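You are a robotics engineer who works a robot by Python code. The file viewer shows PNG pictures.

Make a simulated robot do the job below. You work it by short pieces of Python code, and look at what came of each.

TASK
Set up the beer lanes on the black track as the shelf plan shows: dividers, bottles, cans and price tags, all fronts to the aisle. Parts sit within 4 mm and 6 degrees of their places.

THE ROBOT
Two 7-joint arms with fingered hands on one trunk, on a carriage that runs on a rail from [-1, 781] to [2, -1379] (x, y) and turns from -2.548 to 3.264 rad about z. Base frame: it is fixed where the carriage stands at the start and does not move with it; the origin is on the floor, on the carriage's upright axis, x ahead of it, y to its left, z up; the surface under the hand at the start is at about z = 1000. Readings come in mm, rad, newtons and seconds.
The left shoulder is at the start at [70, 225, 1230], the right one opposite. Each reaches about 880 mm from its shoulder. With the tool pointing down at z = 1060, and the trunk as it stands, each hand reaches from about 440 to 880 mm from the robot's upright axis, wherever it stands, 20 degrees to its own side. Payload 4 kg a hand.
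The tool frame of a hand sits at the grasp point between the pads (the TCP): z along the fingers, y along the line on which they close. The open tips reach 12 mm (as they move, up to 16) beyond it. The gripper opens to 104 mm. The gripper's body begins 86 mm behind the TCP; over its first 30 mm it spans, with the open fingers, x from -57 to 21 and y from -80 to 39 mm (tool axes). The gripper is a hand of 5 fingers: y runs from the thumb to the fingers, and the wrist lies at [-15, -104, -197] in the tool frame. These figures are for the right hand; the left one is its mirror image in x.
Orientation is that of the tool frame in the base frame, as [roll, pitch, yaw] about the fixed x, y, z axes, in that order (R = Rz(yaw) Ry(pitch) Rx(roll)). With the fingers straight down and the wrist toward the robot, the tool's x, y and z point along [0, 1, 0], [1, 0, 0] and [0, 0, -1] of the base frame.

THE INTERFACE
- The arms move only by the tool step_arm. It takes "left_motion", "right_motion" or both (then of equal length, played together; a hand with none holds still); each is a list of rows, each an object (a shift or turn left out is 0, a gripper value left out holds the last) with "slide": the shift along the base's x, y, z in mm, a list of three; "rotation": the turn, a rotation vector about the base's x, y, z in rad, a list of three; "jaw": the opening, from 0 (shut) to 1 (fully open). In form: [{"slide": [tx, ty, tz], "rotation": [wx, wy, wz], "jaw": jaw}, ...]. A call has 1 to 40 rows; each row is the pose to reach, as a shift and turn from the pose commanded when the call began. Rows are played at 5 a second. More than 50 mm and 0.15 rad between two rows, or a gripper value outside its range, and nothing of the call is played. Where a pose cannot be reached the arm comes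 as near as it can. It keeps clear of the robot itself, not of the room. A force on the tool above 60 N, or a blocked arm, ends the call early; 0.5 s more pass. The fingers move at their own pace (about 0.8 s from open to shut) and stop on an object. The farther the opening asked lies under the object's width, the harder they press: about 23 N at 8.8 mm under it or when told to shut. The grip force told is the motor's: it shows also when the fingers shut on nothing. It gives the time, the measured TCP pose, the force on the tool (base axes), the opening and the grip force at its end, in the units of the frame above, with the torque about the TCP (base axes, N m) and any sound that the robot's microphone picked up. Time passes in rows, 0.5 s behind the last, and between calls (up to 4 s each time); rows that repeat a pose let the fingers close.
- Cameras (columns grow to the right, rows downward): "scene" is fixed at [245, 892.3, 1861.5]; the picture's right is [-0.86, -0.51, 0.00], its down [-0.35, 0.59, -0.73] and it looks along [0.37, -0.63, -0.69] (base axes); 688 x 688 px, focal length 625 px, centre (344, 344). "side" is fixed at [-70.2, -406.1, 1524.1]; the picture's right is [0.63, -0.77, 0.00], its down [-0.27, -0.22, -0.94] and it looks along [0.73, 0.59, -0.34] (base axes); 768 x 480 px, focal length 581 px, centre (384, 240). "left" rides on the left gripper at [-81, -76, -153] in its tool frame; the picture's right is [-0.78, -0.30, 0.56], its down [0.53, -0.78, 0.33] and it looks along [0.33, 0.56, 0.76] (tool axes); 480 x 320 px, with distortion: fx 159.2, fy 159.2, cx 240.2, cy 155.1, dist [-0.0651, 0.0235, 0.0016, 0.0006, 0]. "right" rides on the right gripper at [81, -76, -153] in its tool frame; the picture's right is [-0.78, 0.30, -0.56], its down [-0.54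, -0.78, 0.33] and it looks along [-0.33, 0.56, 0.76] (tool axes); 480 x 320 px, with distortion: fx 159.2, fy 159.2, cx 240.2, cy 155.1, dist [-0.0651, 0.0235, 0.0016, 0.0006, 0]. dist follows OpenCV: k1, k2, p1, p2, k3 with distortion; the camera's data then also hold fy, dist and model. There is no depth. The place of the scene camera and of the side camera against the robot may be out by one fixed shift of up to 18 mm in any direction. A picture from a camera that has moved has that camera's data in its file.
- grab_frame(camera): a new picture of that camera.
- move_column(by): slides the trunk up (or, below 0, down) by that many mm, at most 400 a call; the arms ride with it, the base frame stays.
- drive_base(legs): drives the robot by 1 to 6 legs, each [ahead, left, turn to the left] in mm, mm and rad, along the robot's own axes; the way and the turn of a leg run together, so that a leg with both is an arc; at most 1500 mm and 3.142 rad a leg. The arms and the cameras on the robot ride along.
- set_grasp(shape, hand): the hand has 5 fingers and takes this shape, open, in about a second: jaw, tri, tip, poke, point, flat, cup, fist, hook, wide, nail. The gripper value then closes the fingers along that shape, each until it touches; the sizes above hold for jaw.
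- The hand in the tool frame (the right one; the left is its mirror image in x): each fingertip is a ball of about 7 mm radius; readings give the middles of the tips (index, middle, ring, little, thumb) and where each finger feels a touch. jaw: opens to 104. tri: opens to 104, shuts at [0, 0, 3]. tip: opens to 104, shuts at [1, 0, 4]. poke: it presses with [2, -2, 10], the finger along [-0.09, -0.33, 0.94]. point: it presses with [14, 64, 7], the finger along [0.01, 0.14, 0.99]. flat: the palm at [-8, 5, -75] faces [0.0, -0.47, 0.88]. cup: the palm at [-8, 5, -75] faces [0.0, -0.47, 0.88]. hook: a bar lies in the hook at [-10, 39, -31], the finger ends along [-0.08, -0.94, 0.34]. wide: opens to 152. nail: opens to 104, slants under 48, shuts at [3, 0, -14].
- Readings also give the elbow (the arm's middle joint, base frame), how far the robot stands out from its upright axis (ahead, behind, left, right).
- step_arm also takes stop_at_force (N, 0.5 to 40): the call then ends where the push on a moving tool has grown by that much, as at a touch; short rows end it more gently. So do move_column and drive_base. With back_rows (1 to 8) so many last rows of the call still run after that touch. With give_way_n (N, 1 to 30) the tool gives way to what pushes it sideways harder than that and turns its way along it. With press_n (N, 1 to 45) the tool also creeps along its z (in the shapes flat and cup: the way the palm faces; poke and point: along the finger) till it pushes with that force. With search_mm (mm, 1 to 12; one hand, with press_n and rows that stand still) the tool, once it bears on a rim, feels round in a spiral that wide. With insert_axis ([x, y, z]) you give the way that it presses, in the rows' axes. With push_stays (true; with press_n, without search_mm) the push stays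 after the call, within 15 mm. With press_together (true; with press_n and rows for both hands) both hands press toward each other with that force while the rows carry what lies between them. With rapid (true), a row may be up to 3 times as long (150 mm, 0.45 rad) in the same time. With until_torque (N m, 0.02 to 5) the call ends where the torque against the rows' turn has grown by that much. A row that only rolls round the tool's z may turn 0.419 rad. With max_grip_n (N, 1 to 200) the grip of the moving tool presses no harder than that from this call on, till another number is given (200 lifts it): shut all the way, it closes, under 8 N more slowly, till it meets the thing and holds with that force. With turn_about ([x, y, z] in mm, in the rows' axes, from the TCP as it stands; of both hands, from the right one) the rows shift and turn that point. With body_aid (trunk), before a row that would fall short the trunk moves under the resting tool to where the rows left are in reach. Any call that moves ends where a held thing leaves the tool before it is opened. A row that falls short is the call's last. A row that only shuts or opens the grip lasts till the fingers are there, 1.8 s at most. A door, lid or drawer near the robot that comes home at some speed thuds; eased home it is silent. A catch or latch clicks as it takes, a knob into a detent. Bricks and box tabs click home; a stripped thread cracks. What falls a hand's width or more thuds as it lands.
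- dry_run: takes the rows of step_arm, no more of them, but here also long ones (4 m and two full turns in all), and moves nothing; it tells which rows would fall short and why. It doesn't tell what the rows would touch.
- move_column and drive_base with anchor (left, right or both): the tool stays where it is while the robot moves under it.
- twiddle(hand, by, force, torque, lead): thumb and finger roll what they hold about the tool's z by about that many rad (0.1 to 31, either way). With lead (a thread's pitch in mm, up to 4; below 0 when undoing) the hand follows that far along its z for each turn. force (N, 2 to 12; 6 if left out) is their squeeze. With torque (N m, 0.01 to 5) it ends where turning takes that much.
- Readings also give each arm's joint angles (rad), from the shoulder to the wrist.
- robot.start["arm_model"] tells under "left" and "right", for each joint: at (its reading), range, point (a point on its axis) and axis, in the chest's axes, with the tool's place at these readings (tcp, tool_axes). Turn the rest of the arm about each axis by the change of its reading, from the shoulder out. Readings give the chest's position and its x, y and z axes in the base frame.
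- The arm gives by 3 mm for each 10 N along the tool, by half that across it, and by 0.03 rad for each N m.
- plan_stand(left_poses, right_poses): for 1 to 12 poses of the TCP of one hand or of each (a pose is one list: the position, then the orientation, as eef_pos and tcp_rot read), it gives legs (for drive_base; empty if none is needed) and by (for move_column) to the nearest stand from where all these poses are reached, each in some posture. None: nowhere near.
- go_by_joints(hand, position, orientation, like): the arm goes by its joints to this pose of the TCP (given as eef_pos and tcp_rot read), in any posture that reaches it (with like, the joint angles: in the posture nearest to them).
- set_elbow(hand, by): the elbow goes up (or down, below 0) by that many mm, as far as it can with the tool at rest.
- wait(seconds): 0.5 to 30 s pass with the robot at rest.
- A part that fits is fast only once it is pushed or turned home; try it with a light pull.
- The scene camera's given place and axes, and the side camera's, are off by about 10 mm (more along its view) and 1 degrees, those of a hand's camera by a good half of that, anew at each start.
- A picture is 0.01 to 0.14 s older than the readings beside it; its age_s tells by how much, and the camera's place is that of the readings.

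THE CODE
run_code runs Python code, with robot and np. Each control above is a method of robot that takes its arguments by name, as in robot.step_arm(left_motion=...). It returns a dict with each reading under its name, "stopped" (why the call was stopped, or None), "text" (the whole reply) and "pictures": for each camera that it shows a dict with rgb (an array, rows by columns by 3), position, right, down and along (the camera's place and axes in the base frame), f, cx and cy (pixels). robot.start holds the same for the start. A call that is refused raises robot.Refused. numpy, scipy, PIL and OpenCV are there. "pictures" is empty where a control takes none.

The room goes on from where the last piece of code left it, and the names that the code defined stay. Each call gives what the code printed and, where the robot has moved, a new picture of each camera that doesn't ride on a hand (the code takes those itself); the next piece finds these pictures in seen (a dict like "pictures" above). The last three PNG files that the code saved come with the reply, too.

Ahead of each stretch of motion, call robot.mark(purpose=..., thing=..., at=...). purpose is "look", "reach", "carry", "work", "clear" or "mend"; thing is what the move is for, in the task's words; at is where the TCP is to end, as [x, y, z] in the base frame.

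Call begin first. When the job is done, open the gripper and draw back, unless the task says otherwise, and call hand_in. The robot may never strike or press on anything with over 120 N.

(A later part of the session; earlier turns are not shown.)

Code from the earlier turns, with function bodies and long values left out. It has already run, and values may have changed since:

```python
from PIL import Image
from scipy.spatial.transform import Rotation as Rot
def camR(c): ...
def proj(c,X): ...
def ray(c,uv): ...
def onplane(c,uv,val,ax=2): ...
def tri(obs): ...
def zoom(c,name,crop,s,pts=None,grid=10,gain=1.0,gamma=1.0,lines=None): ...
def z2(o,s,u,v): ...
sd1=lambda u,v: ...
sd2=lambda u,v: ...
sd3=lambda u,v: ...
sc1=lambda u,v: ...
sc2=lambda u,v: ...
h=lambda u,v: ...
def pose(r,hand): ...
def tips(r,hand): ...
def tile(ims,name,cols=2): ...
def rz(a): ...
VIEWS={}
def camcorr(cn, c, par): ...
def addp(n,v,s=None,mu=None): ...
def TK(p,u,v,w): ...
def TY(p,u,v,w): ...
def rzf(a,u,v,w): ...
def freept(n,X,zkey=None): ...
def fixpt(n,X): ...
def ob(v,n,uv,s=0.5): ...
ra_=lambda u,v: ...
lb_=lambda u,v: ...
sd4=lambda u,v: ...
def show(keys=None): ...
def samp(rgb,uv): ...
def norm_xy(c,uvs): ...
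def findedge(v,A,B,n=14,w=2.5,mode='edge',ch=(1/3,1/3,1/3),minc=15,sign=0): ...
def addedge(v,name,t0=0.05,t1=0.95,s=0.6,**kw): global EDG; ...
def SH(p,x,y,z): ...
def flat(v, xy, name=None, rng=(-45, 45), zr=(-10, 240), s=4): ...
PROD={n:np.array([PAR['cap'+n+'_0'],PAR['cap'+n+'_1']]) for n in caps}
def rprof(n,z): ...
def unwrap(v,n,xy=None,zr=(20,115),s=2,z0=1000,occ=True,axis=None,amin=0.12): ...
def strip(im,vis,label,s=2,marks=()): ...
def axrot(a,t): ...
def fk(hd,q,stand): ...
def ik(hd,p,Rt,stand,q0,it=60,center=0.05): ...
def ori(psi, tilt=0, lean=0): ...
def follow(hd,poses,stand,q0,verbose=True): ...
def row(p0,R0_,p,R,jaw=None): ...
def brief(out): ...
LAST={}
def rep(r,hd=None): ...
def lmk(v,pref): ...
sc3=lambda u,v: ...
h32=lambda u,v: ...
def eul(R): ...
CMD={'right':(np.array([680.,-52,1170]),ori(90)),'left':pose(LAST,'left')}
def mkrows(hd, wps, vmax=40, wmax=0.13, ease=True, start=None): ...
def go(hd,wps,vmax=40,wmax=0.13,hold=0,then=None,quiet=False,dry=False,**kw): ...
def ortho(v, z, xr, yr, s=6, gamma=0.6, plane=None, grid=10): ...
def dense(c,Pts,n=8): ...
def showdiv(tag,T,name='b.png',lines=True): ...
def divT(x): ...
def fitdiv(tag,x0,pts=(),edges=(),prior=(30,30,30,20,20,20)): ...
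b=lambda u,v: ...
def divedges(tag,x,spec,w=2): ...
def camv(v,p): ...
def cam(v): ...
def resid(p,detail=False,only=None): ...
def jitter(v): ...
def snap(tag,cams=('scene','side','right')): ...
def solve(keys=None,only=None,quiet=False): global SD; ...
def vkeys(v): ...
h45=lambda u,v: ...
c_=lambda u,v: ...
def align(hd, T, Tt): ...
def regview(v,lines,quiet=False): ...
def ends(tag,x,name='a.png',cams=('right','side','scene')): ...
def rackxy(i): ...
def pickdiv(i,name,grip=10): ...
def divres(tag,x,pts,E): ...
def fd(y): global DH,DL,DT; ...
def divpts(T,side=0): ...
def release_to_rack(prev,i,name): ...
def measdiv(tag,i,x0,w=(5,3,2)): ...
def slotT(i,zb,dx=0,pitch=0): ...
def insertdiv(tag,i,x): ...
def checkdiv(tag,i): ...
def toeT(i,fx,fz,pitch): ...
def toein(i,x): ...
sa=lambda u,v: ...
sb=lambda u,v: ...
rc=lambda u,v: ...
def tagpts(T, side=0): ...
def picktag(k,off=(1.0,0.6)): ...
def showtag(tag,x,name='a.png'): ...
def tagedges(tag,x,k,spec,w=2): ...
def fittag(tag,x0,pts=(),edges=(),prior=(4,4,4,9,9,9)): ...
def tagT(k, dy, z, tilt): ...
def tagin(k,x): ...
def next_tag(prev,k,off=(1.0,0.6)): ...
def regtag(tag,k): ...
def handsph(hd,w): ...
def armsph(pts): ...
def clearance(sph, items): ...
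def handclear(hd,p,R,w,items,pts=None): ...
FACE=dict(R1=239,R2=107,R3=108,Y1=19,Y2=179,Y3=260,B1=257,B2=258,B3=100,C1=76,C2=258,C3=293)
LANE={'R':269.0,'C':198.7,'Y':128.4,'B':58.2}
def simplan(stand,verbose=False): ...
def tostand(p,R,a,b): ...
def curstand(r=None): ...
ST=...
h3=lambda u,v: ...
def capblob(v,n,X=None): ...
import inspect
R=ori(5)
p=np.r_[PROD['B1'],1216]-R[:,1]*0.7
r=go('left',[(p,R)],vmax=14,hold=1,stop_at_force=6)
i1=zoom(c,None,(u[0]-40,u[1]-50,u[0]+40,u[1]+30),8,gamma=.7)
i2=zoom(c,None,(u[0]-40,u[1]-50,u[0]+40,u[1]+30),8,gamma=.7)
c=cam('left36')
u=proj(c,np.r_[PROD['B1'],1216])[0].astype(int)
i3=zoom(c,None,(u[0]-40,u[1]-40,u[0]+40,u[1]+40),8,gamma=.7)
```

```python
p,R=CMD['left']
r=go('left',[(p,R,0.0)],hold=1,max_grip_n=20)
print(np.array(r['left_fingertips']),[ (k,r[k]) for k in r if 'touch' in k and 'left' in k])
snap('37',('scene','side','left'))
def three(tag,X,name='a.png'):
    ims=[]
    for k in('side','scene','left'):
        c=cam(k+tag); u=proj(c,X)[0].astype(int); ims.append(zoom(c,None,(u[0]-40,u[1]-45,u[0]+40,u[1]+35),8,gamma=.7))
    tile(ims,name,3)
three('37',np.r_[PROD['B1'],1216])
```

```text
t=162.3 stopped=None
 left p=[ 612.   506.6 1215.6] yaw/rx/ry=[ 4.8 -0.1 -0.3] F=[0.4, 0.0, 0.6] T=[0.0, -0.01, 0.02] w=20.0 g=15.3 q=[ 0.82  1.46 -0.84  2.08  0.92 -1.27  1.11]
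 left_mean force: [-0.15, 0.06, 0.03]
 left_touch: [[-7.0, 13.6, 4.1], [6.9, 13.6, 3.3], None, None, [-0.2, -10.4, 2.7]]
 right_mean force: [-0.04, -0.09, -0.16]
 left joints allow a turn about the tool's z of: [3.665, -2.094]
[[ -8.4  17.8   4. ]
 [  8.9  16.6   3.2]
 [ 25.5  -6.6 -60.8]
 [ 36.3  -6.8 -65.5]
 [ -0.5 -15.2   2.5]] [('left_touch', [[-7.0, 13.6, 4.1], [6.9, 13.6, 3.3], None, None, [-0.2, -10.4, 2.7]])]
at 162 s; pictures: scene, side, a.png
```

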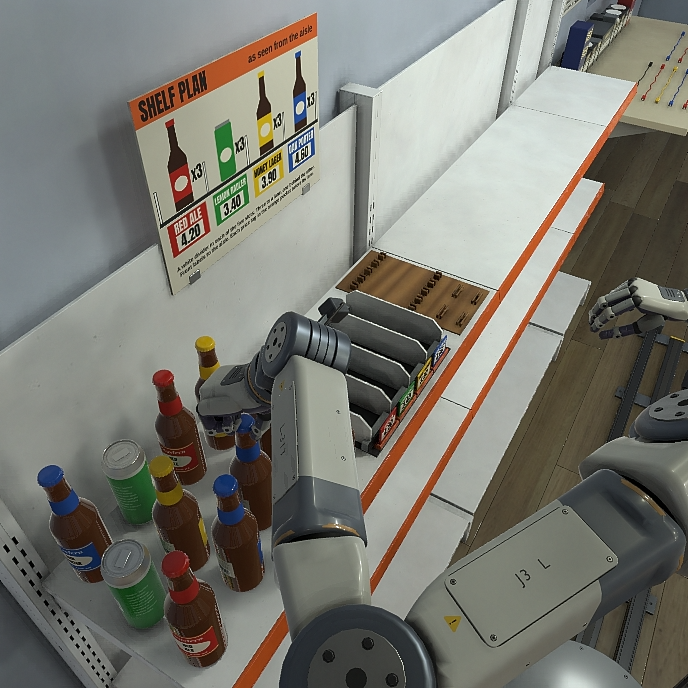

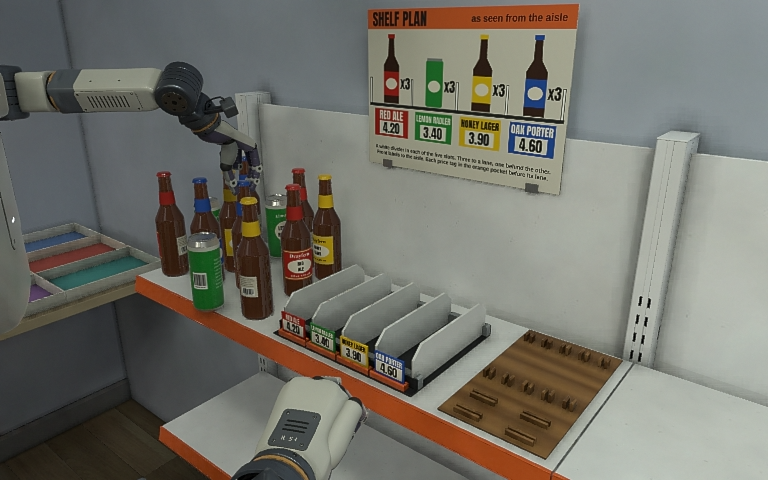

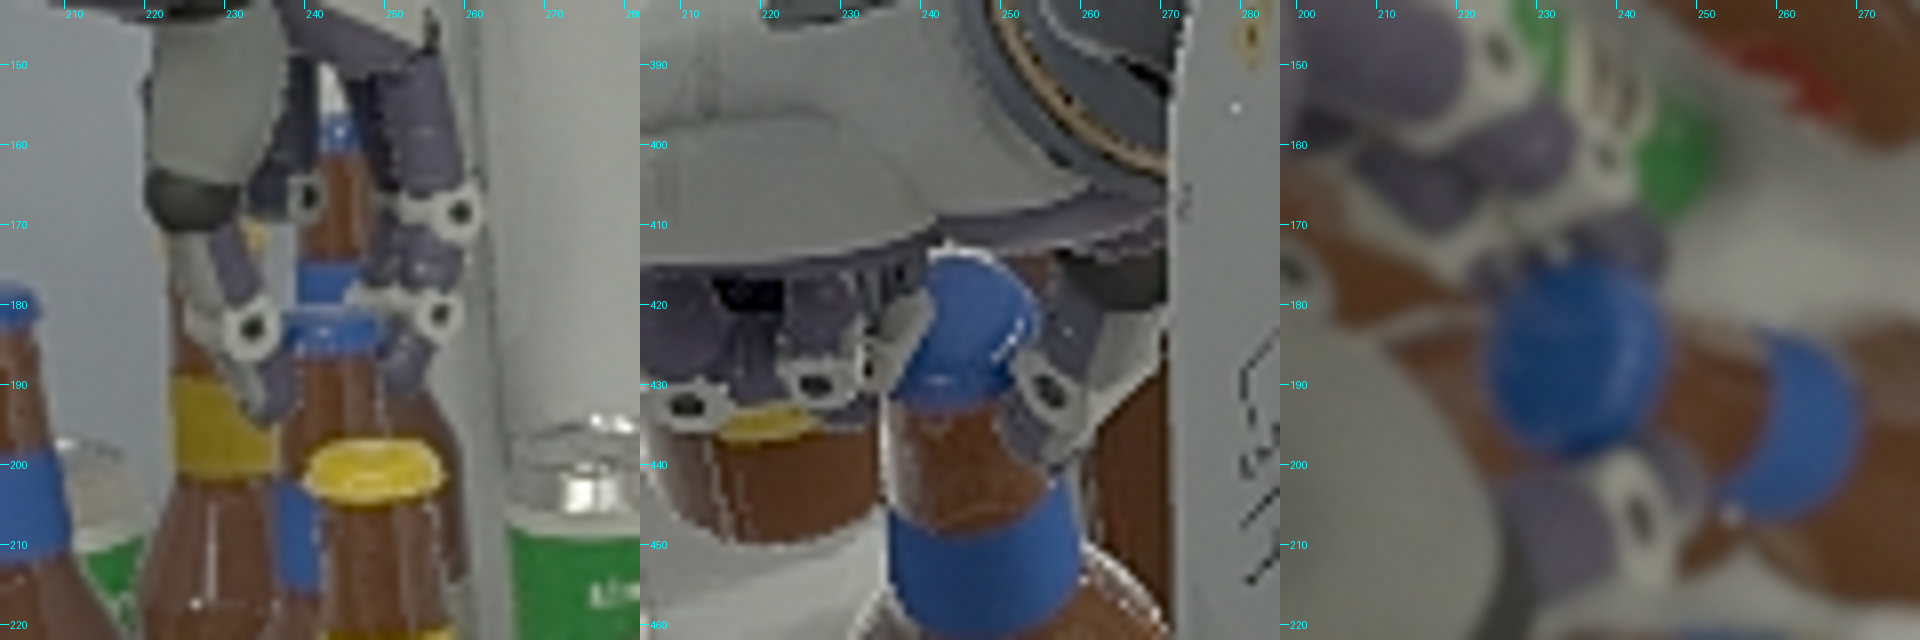

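```python
NOFF=2.3
def smrows(hd,wps,vmax=35,wmax=0.13,ker=(1,2,1),start=None):
    rows,end=mkrows(hd,wps,vmax,wmax,ease=False,start=start)
    A=np.array([list(r['slide'])+list(r['rotation']) for r in rows]); k=np.array(ker,float); k/=k.sum(); n=len(k)-1
    Ap=np.r_[np.zeros((n,6)),A,np.repeat(A[-1:],n,0)]
    S=np.array([k@Ap[i:i+n+1] for i in range(len(Ap)-n)])
    out=[]
    for i,s in enumerate(S):
        d={'slide':s[:3].tolist(),'rotation':s[3:].tolist()}
        j=rows[int(np.clip(i-n//2,0,len(rows)-1))].get('jaw')
        if j is not None: d['jaw']=j
        out.append(d)
    return out,end
def rowposes(hd,rows,start=None):
    p0,R0=start or CMD[hd]
    return [(p0,R0)]+[(p0+np.array(r['slide']),Rot.from_rotvec(r['rotation']).as_matrix()@R0) for r in rows]
def gos(hd,wps,vmax=35,wmax=0.13,ker=(1,2,1),hold=0,dry=False,quiet=False,then=None,**kw):
    rows,end=smrows(hd,wps,vmax,wmax,ker)
    rows+=[dict(rows[-1]) for i in range(hold)]
    if then is not None: rows.append(dict(rows[-1],jaw=float(then)))
    if dry:
        r=robot.dry_run(**{hd+'_motion':rows}); print(len(rows),r['text'][:500]); return rows
    r=robot.step_arm(**{hd+'_motion':rows},**kw)
    CMD[hd]=end if r['stopped'] is None and 'press_n' not in kw and 'give_way_n' not in kw else pose(r,hd)
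    if quiet: LAST.update(r)
    else: rep(r,hd)
    return r
PLACED={}
def loadclear(rows,name,drop,skip_div=False,start=None):
    # least gap of the carried thing (bottom = TCP z - drop) to the other goods and the dividers
    P=np.array([p for p,R in rowposes('left',rows,start)]); t=np.linspace(0,len(P)-1,len(P)*6)
    P=np.stack([np.interp(t,np.arange(len(P)),P[:,i]) for i in range(3)],1); res={}
    zz=np.arange(0,228,3.)
    for m,q in PROD.items():
        if m==name: continue
        z0=1004 if m in PLACED else 1000
        rr=rprof(m,zz); ok=rr>0
        d=np.linalg.norm(P[:,:2]-q,axis=1)[:,None]-30-rr[ok]; dz=(P[:,2]-drop)[:,None]-(z0+zz[ok])
        g=np.where(dz<=0,d,np.hypot(np.maximum(d,0),dz)); res[m]=g.min()
    if not skip_div:
        for i,y in enumerate([304.2,233.9,163.6,93.3,23.2]):
            d=np.hypot(np.maximum(np.abs(P[:,0]-635.6)-107,0),np.maximum(np.abs(P[:,1]-y)-2,0))-30; dz=P[:,2]-drop-1068.5
            res['d%d'%i]=np.where(dz<=0,d,np.hypot(np.maximum(d,0),dz)).min()
    return [(k,round(float(v))) for k,v in sorted(res.items(),key=lambda kv:kv[1])[:4]]
p0,R0=CMD['left']; R1=ori(5+180-FACE['B1'])
tgt=np.r_[699,LANE['B'],1216+85]-R1[:,1]*NOFF
wps=[(p0+[0,0,10],R0,None,12),(p0+[0,0,190],R0),(p0+[2,-35,250],ori(0)),([632,360,1468],ori(-28)),([685,130,1370],ori(-62)),(tgt,R1,None,28)]
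rows=gos('left',wps,vmax=35,ker=(1,2,2,1),dry=True); print(loadclear(rows,'B1',216))
o=follow('left',[(w[0],w[1]) for w in wps],ST,LAST['left_joint angles'])
```

```text
26 every row is in reach
left fingertips at the last pose, as now bent (base frame): [[695.0, 42.0, 1296.0], [711.0, 48.0, 1297.0], [719.0, 76.0, 1360.0], [730.0, 80.0, 1366.0], [693.0, 76.0, 1297.0]]
[('d3', 17), ('d4', 17), ('R1', 22), ('B2', 34)]
[ 613.4  505.7 1226. ] err 0 0.00 [ 0.84  1.46 -0.83  2.08  0.95 -1.3   1.09] elbow [ 303.  757. 1408.] wrist [ 508.  512. 1423.]
[ 613.4  505.7 1406. ] err 0 0.00 [ 1.35  1.3  -0.75  1.94  1.17 -1.79  0.87] elbow [ 352.  726. 1424.] wrist [ 508.  512. 1603.]
[ 615.4  470.7 1466. ] err 0 0.00 [ 1.66  1.17 -0.93  1.83  1.23 -1.87  0.81] elbow [ 384.  696. 1458.] wrist [ 511.  486. 1663.]
[ 632.  360. 1468.] err 0 0.00 [ 1.79  1.   -1.14  1.69  1.43 -1.61  0.52] elbow [ 417.  653. 1484.] wrist [ 547.  422. 1665.]
[ 685.  130. 1370.] err 0 0.00 [ 1.65  0.47 -1.27  1.17  1.53 -1.26 -0.03] elbow [ 481.  482. 1463.] wrist [ 649.  229. 1567.]
[ 698.3   60.4 1301. ] err 0 0.00 [ 1.55  0.25 -1.25  0.87  1.55 -1.18 -0.34] elbow [ 479.  405. 1432.] wrist [ 680.  164. 1498.]
at 162 s; pictures: scene, side
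```

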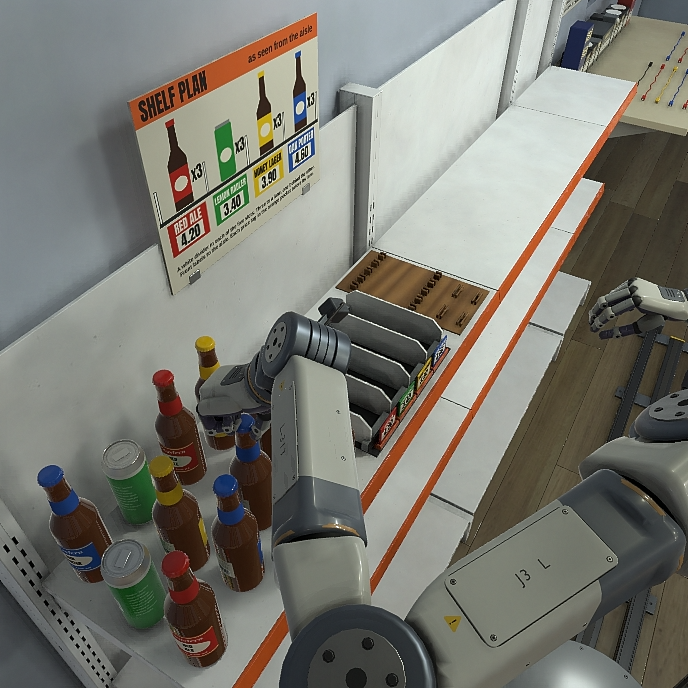

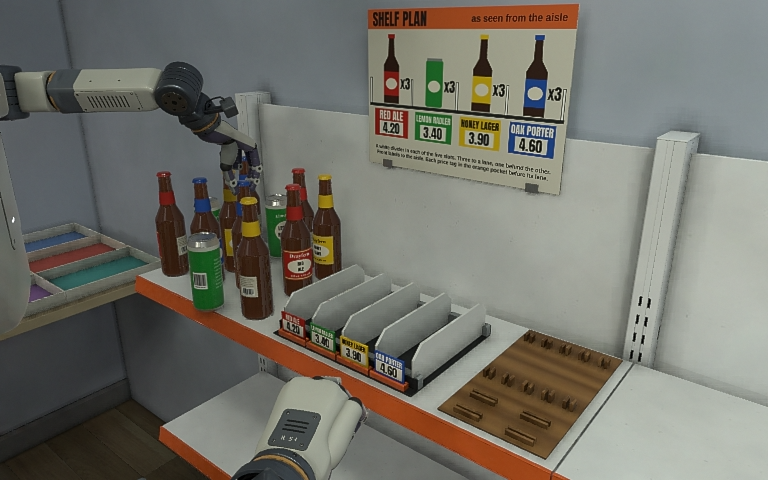

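```python
robot.mark(purpose='carry',thing='first Oak Porter bottle to the back of its lane',at=[699,LANE['B'],1220])
r=go('left',[(p0+[0,0,20],R0)],vmax=10)
print(r['left_touch'],r['left_contact_force'])
ok=r['stopped'] is None and r['left_width']>17 and r['left_contact_force'][2]<-1.5
if ok:
    r=gos('left',wps[1:],vmax=35,ker=(1,2,2,1),hold=1); print(r['left_touch'])
snap('38',('scene','side','left','right'))
def four(tag,X,name='a.png'):
    ims=[]
    for k,(w,h,s) in (('side',(50,80,6)),('scene',(50,80,6)),('right',(37,60,8))):
        c=cam(k+tag); u=proj(c,X)[0].astype(int); ims.append(zoom(c,None,(u[0]-w,u[1]-h,u[0]+w,u[1]+h),s,gamma=.7))
    tile(ims,name,3)
four('38',CMD['left'][0]-[0,0,120])
Image.fromarray(cam('left38')['rgb']).resize((1440,960),Image.BICUBIC).save('c.png')
```

```text
t=164.2 stopped=None
 left p=[ 612.3  506.9 1235.5] yaw/rx/ry=[ 4.8 -0.2 -0.2] F=[-0.1, -0.9, -5.3] T=[-0.03, 0.0, -0.01] w=17.4 g=20.0 q=[ 0.85  1.46 -0.81  2.09  0.96 -1.32  1.08]
 left_touch: [[-5.4, 13.6, 4.4], [6.7, 12.4, 6.6], None, None, [0.4, -10.2, 3.2]]
 left joints allow a turn about the tool's z of: [3.665, -2.094]
[[-5.4, 13.6, 4.4], [6.7, 12.4, 6.6], None, None, [0.4, -10.2, 3.2]] [-0.1, -0.9, -5.3]
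t=169.8 stopped=None
 left p=[ 698.3   59.7 1300.5] yaw/rx/ry=[-71.8  -0.2   0.4] F=[-0.1, -0.6, -5.0] T=[0.0, -0.03, -0.03] w=17.4 g=20.1 q=[ 1.45  0.18 -0.96  0.85  1.29 -1.31 -0.36]
 left_touch: [[-6.2, 13.0, 4.3], [6.8, 13.2, 5.7], None, None, [-0.5, -9.6, 2.5]]
 left joints allow a turn about the tool's z of: [0.349, -1.92]
[[-6.2, 13.0, 4.3], [6.8, 13.2, 5.7], None, None, [-0.5, -9.6, 2.5]]
at 170 s; pictures: scene, side, a.png, c.png
```

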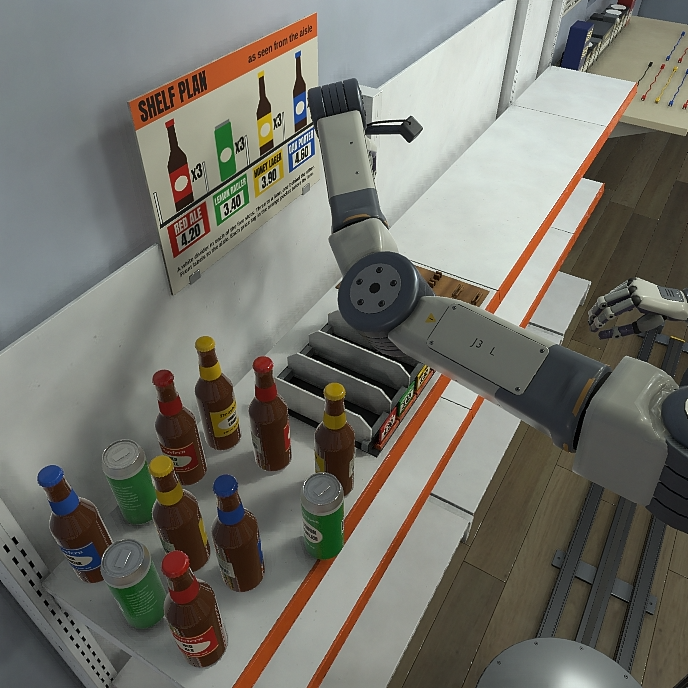

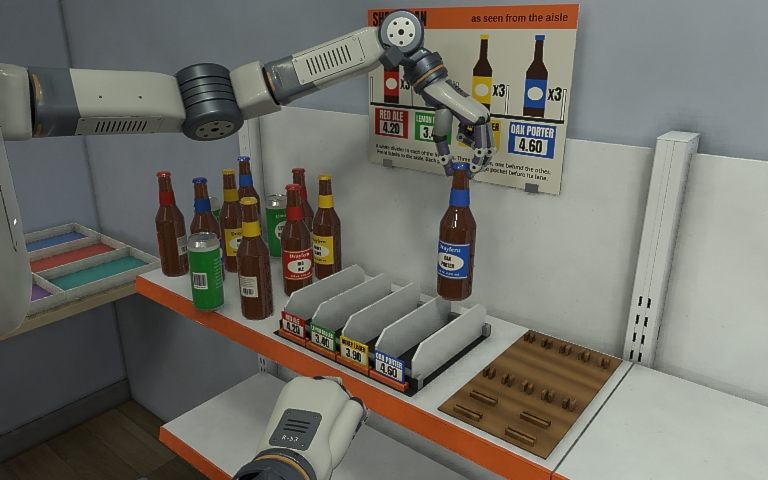

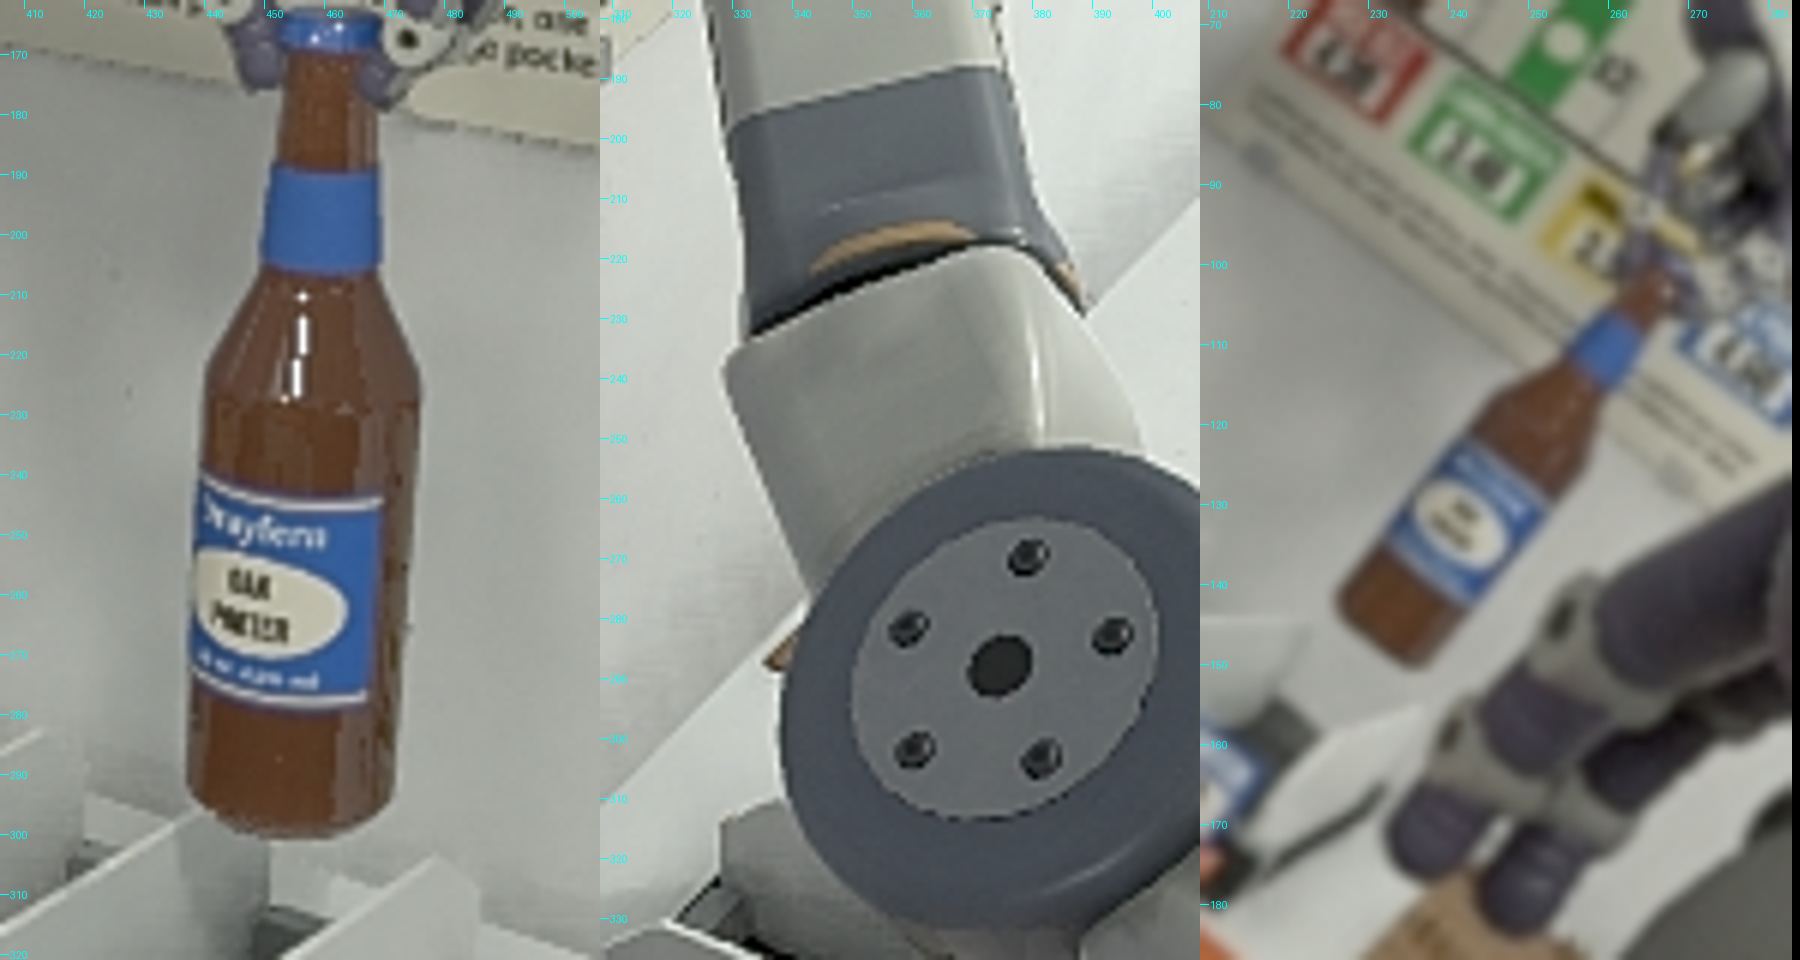

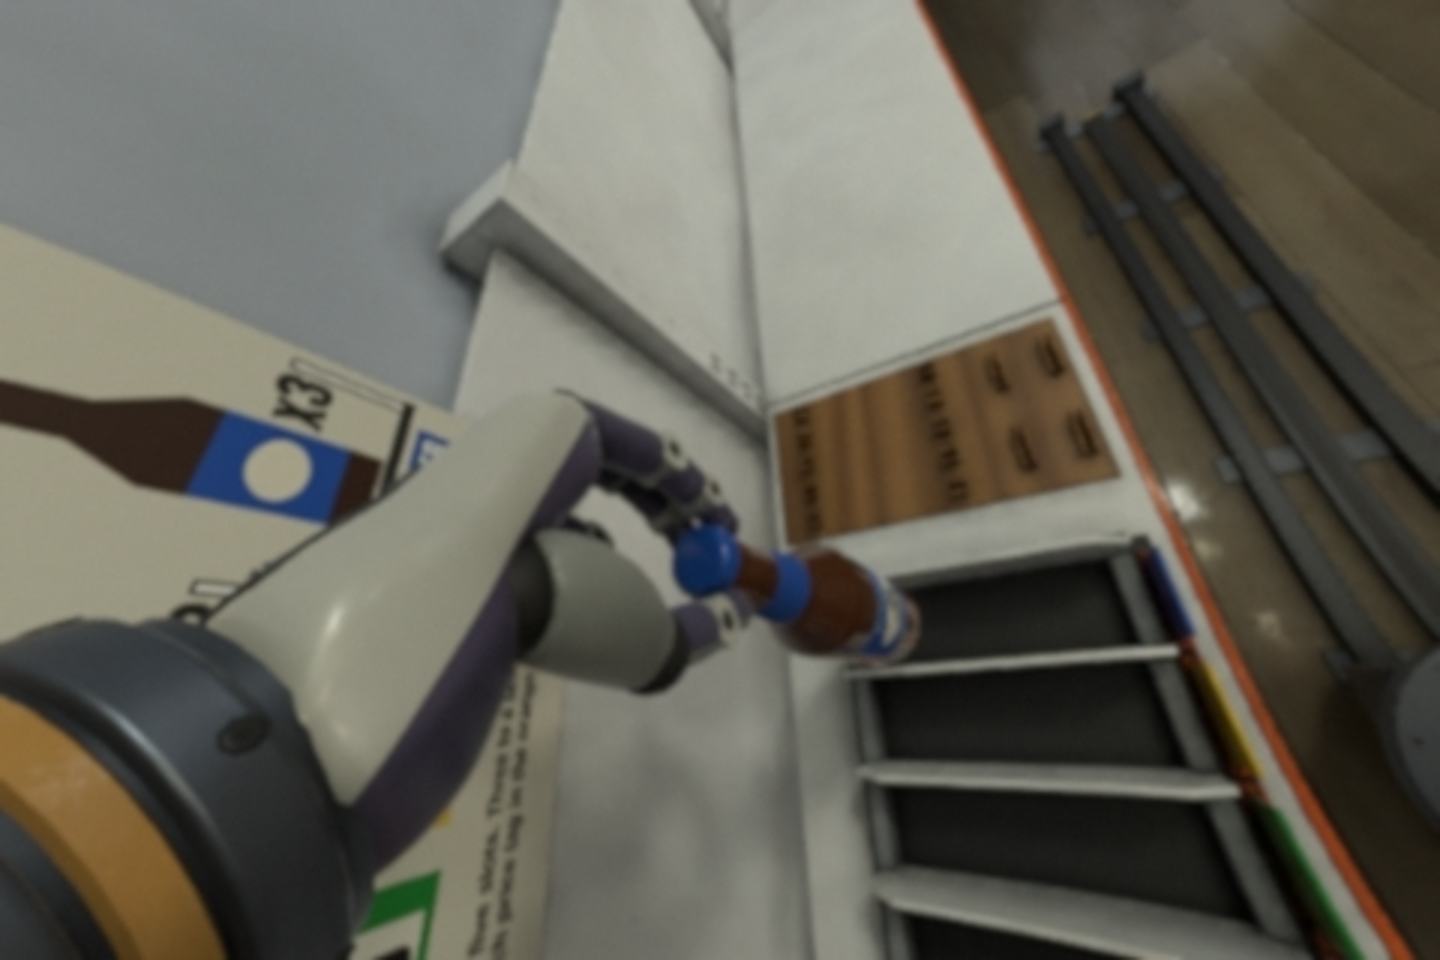

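```python
from scipy.optimize import least_squares
import cv2
def rightcam(tag):
    # the right hand rests: take its registered camera and check the picture against the registered one
    c=dict(cam('right33')); new=VIEWS['right'+tag][1]['rgb']; c['rgb']=new
    a=cv2.cvtColor(np.asarray(VIEWS['right33'][1]['rgb'],np.uint8),cv2.COLOR_RGB2GRAY); b=cv2.cvtColor(np.asarray(new,np.uint8),cv2.COLOR_RGB2GRAY)
    X=np.array([[516,y,1035] for y in LANE.values()]+[[848,y,z] for y in(250,150,50) for z in(1340,1420)],float)
    u=proj(c,X).astype(np.float32).reshape(-1,1,2)-.5
    u2,s,e=cv2.calcOpticalFlowPyrLK(a,b,u,None,winSize=(13,13),maxLevel=1)
    return c,(u2-u).reshape(-1,2),e.ravel()
c,d,e=rightcam('38'); print(np.c_[d,e].round(2).tolist())
def bR(x):  # x: bottom xyz, lean of the top along x and y (deg)
    a=np.array([np.tan(np.radians(x[3])),np.tan(np.radians(x[4])),1]); a/=np.linalg.norm(a)
    v=np.cross([0,0,1],a); s=np.linalg.norm(v)
    return Rot.from_rotvec(v/s*np.arcsin(s) if s>1e-9 else v).as_matrix()
def silpts(c,n,x,zs):
    R=bR(x); P=[];N=[]
    for z in zs:
        C=x[:3]+R[:,2]*z; r=float(rprof(n,z)); v=c['position']-C; v-=R[:,2]*(v@R[:,2]); D=np.linalg.norm(v); v/=D; w=np.cross(R[:,2],v)
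        for sg in(1,-1):
            nn=v*r/D+sg*w*np.sqrt(1-(r/D)**2); P.append(C+nn*r); N.append(nn)
    return np.array(P),np.array(N)
def rimpts(c,n,x,z,r,near=True,span=60):
    R=bR(x); C=x[:3]+R[:,2]*z; v=c['position']-C; v-=R[:,2]*(v@R[:,2]); v/=np.linalg.norm(v); w=np.cross(R[:,2],v)
    a=np.radians(np.linspace(-span,span,9)); return C+r*(np.cos(a)[:,None]*v*(1 if near else -1)+np.sin(a)[:,None]*w)
def edgeat(c,p,nn,w=3.0,minc=12):
    s=np.arange(-w-1,w+1.01,.25); d=np.array([-nn[1],nn[0]])
    pr=np.mean([samp(c['rgb'],p+nn*s[:,None]+d*k) for k in(-1,0,1)],0); pr=pr.mean(-1)
    g=pr[4:]-pr[:-4]; sg=s[2:-2]; k=np.argmax(g)
    if g[k]<minc or k<1 or k>len(g)-2: return None
    lo=k;hi=k
    while lo>0 and g[lo-1]>.5*g[k]: lo-=1
    while hi<len(g)-1 and g[hi+1]>.5*g[k]: hi+=1
    ww=g[lo:hi+1]-.5*g[k]; return sg[lo:hi+1]@ww/ww.sum()
def fitb(n,cams,x0,zs,prior=None,bottom=True,w=3.0,show=None,fix=None,minc=10):
    x=np.array(x0,float)
    for it in range(3):
        obs=[]
        for ci,c in enumerate(cams):
            z_=zs[ci] if isinstance(zs[0],(list,np.ndarray)) else zs
            P,N=silpts(c,n,x,z_); U=proj(c,P); Ua=proj(c,P+bR(x)[:,2])-U; Un=proj(c,P+N)-U
            for i in range(len(P)):
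                t=Ua[i]/np.linalg.norm(Ua[i]); nn=np.array([-t[1],t[0]]); nn*=np.sign(nn@Un[i])
                s=edgeat(c,U[i],nn,w if it==0 else 2.0,minc)
                if s is not None: obs.append((ci,'s',i,U[i]+nn*s,nn,z_))
            if bottom and ci==0:
                P=rimpts(c,n,x,0.5,float(rprof(n,0.5))); U=proj(c,P); T=np.gradient(U,axis=0)
                for i in range(len(P)):
                    nn=np.array([-T[i,1],T[i,0]]); nn/=np.linalg.norm(nn); nn*=np.sign(nn[1]); s=edgeat(c,U[i],nn,w if it==0 else 2.0,minc)
                    if s is not None: obs.append((ci,'b',i,U[i]+nn*s,nn,None))
        def res(y):
            cache={}; o=[]
            for ci,k,i,u,nn,z_ in obs:
                if (ci,k) not in cache: cache[ci,k]=proj(cams[ci],silpts(cams[ci],n,y,z_)[0] if k=='s' else rimpts(cams[ci],n,y,0.5,float(rprof(n,.5))))
                o.append(((cache[ci,k][i]-u)@nn+(y[5+ci] if k=='s' else 0))/.3)
            o+=list(y[5:]/.3)
            if prior is not None: o+=list((y[:3]+bR(y)[:,2]*prior[1]-prior[0])/prior[2])
            o+=list((y[:5]-np.array(x0)[:5])/(np.array([30,30,30,10,10]) if fix is None else np.array(fix)))
            return np.array(o)
        S=least_squares(res,np.r_[x[:5],np.zeros(len(cams))],loss='soft_l1'); x=S.x[:5]
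    sd=np.sqrt(np.diag(np.linalg.inv(S.jac.T@S.jac)))[:5]
    print(n,'bottom',x[:3],'lean',x[3:],'sd',sd.round(2).tolist(),'n',[sum(o[0]==i for o in obs) for i in range(len(cams))],'bias',S.x[5:].round(2).tolist(),'rms %.2f'%np.sqrt(np.mean((S.fun[:len(obs)]*.3)**2)))
    if show:
        ims=[]
        for ci,c in enumerate(cams):
            H=227 if n[0]!='C' else 145
            U=proj(c,silpts(c,n,x,np.r_[0,4,np.arange(10,H,10),H-.1])[0]); lo=(U.min(0)-10).astype(int); hi=(U.max(0)+10).astype(int)
            ims.append(zoom(c,None,(lo[0],lo[1],hi[0],hi[1]),800/max(hi-lo),pts=np.array([o[3] for o in obs if o[0]==ci]),lines=[U[::2],U[1::2]],gamma=.7))
        tile(ims,show,len(ims))
    return x
p,R=CMD['left']; neck=p+R[:,1]*NOFF
ZS=list(range(8,130,8))+[166,174,182,190,198]
x=fitb('B1',[cam('side38'),c],np.r_[neck-[0,0,216],0,0],ZS,prior=(neck,216,np.array([1,1,3])),show='a.png')
im,vis=unwrap('side38','B1',xy=x[:2],z0=x[2],occ=False,axis=bR(x),s=4)
strip(im,vis,'side',s=4,marks=[180]).crop((400,0,1240,400)).save('b.png')
```

```text
[[0.6499999761581421, 0.5699999928474426, 3.5199999809265137], [0.7200000286102295, 0.7599999904632568, 4.760000228881836], [0.7300000190734863, 0.7699999809265137, 4.050000190734863], [0.75, 0.9399999976158142, 5.0], [0.800000011920929, 0.46000000834465027, 12.880000114440918], [0.6899999976158142, 0.5799999833106995, 9.649999618530273], [0.6299999952316284, 0.5, 13.880000114440918], [-12.680000305175781, -30.850000381469727, 34.58000183105469], [8.3100004196167, 1.090000033378601, 30.639999389648438], [4.579999923706055, -0.5099999904632568, 46.2599983215332]]
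B1 bottom [ 688.7   55.6 1090.6] lean [ 0.2 -1.1] sd [1.06, 0.55, 0.52, 0.57, 0.3] n [51, 41] bias [-0.34, -0.34] rms 0.40
at 170 s; pictures: a.png, b.png
```

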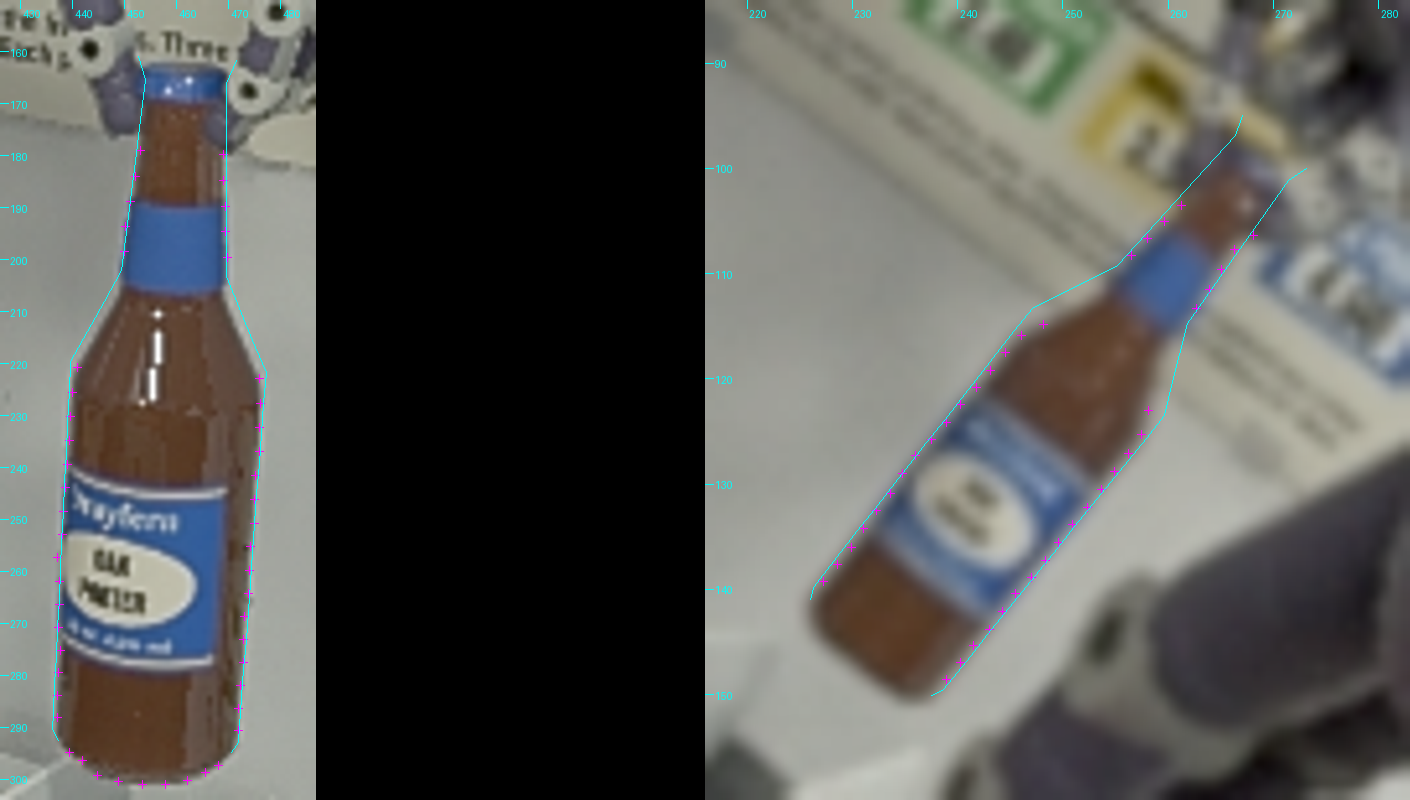

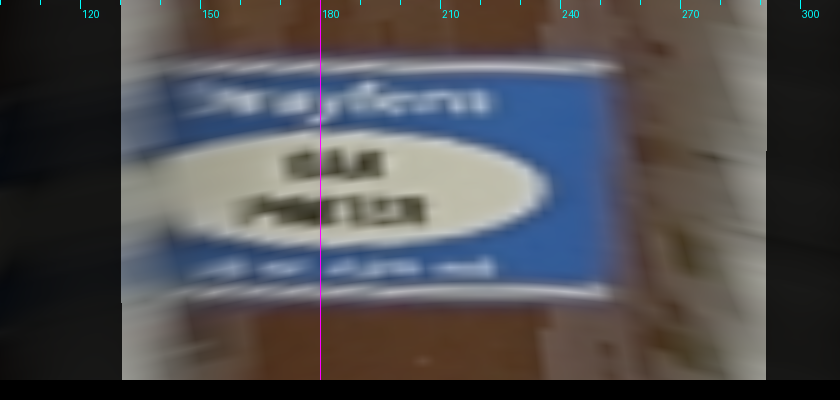

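```python
RX=np.array([[516,y,1035] for y in LANE.values()]+[[848,y,z] for y in(330,270,210,150,90) for z in(1290,1350,1420,1490)]+[[816,-233,1360],[816,-233,1060],[600,-60,1003],[560,-100,1003],[700,-60,1003]],float)
def rightcam(tag,verbose=True):
    c0=dict(cam('right33')); new=VIEWS['right'+tag][1]['rgb']; c0['rgb']=new
    g=lambda im:cv2.cvtColor(np.asarray(im,np.uint8),cv2.COLOR_RGB2GRAY).astype(np.float32)
    a=g(VIEWS['right33'][1]['rgb']); b=g(new); U=proj(c0,RX); good=[]
    for X,u in zip(RX,U):
        i,j=int(u[0]),int(u[1]); h=7; m=3
        if min(i,j)<h+m or i>479-h-m or j>319-h-m: continue
        T=a[j-h:j+h+1,i-h:i+h+1]
        if T.std()<8: continue
        up=lambda z:cv2.resize(z,None,fx=8,fy=8,interpolation=cv2.INTER_CUBIC)
        M=cv2.matchTemplate(up(b[j-h-m:j+h+m+1,i-h-m:i+h+m+1]),up(T),cv2.TM_CCOEFF_NORMED); _,mx,_,l=cv2.minMaxLoc(M)
        if mx>.95: good.append((X,u+np.array(l)/8-m))
    X=np.array([q[0] for q in good]); u=np.array([q[1] for q in good])
    def mk(y):
        c=dict(c0); Q=Rot.from_rotvec(y[3:]/1000).as_matrix(); c['position']=c0['position']+y[:3]
        for k in('right','down','along'): c[k]=Q@np.array(c0[k])
        return c
    S=least_squares(lambda y:np.r_[((proj(mk(y),X)-u)/.12).ravel(),y[:3]/1.5,y[3:]/4],np.zeros(6),loss='soft_l1')
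    if verbose: print('right',len(good),S.x.round(1).tolist(),'rms %.2f'%(np.sqrt(np.mean(S.fun[:-6]**2))*.12))
    return mk(S.x)
cr=rightcam('38')
x=fitb('B1',[cam('side38'),cr],np.r_[neck-[0,0,216],0,0],ZS,prior=(neck,216,np.array([1,1,3])),show='a.png')
print(x[:3]+bR(x)[:,2]*216,neck)
x2=fitb('B1',[cam('side38')],np.r_[neck-[0,0,216],0,0],ZS,prior=(neck,216,np.array([1,1,3])))
```

```text
right 14 [-0.6, 2.2, 2.6, -3.9, 3.3, 1.5] rms 0.15
B1 bottom [ 695.8   60.  1086.3] lean [ 0.6 -0.9] sd [1.01, 0.52, 0.52, 0.47, 0.24] n [51, 41] bias [-0.17, -0.22] rms 0.34
[ 697.9   56.7 1302.3] [ 699.    58.2 1301. ]
B1 bottom [ 720.4   74.8 1075.3] lean [-5.7 -4.5] sd [6.05, 3.64, 2.74, 1.63, 0.97] n [51] bias [0.28] rms 0.31
at 170 s; pictures: a.png
```

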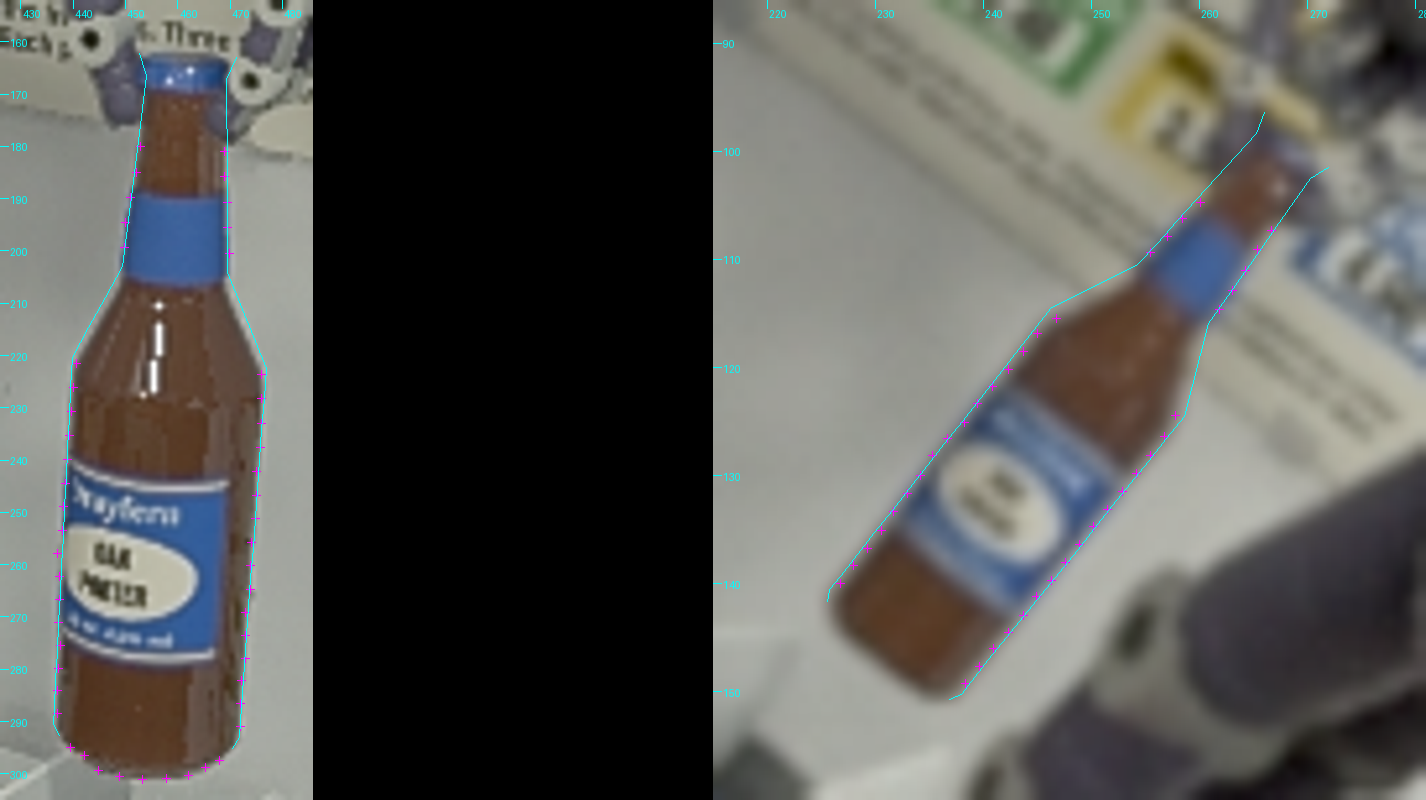

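```python
def plan_place(x,az,xy,dz=0):
    p,R=CMD['left']; Q=rz(np.radians(180-az))@bR(x).T; b=R.T@(x[:3]-p); Rn=Q@R
    return np.r_[xy,1004+dz]-Rn@b,Rn
xb=np.array([697,60.6,1085.3,0.4,-0.9])
pp,Rp=plan_place(xb,183.7,[697,LANE['B']]); print(pp)
r=go('left',[(pp+[0,0,72],Rp,None,6),(pp+[0,0,8],Rp,None,12),(pp+[0,0,-2.5],Rp,None,2.5)],wmax=.04,stop_at_force=4.5)
print(r['left_touch'])
snap('39',('scene','side','left','right'))
cr=rightcam('39')
p,R=pose(r,'left'); neck=p+R[:,1]*NOFF
x=fitb('B1',[cam('side39'),cr],np.r_[697,58.2,1004,0,0],list(range(84,130,6))+[166,174,182,190,198],prior=(neck,216,np.array([1,1,3])),bottom=False,show='a.png',fix=[30,30,.5,10,10])
Image.fromarray(cam('left39')['rgb']).resize((1440,960),Image.BICUBIC).save('c.png')
```

```text
[ 697.    61.4 1219.7]
t=174.7 stopped=stopped in row 13 (left hand): the force on the tool changed by as much as was asked; the commanded pose now lies on the row's line, as far along as the tool got
 left p=[ 694.    61.6 1220.1] yaw/rx/ry=[-75.7  -1.1   0.1] F=[-0.6, 0.2, -2.0] T=[-0.02, 0.01, 0.02] w=17.4 g=20.1 q=[ 1.31  0.21 -0.97  0.87  1.31 -1.2  -0.47]
 left_touch: [[-6.1, 12.7, 4.6], [7.3, 12.5, 6.5], None, None, [-0.5, -10.4, 3.0]]
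 left joints allow a turn about the tool's z of: [0.349, -2.094]
 stopped in row 13 (left hand): the force on the tool changed by as much as was asked; the commanded pose now lies on the row's line, as far along as the tool got
[[-6.1, 12.7, 4.6], [7.3, 12.5, 6.5], None, None, [-0.5, -10.4, 3.0]]
right 12 [-0.6, 2.0, 2.3, -3.1, 2.4, 2.2] rms 0.17
B1 bottom [ 691.7   59.5 1004. ] lean [ 0.8 -0.3] sd [1.82, 1.01, 0.49, 0.62, 0.35] n [26, 26] bias [-0.15, -0.22] rms 0.24
at 175 s; pictures: scene, side, a.png, c.png
```

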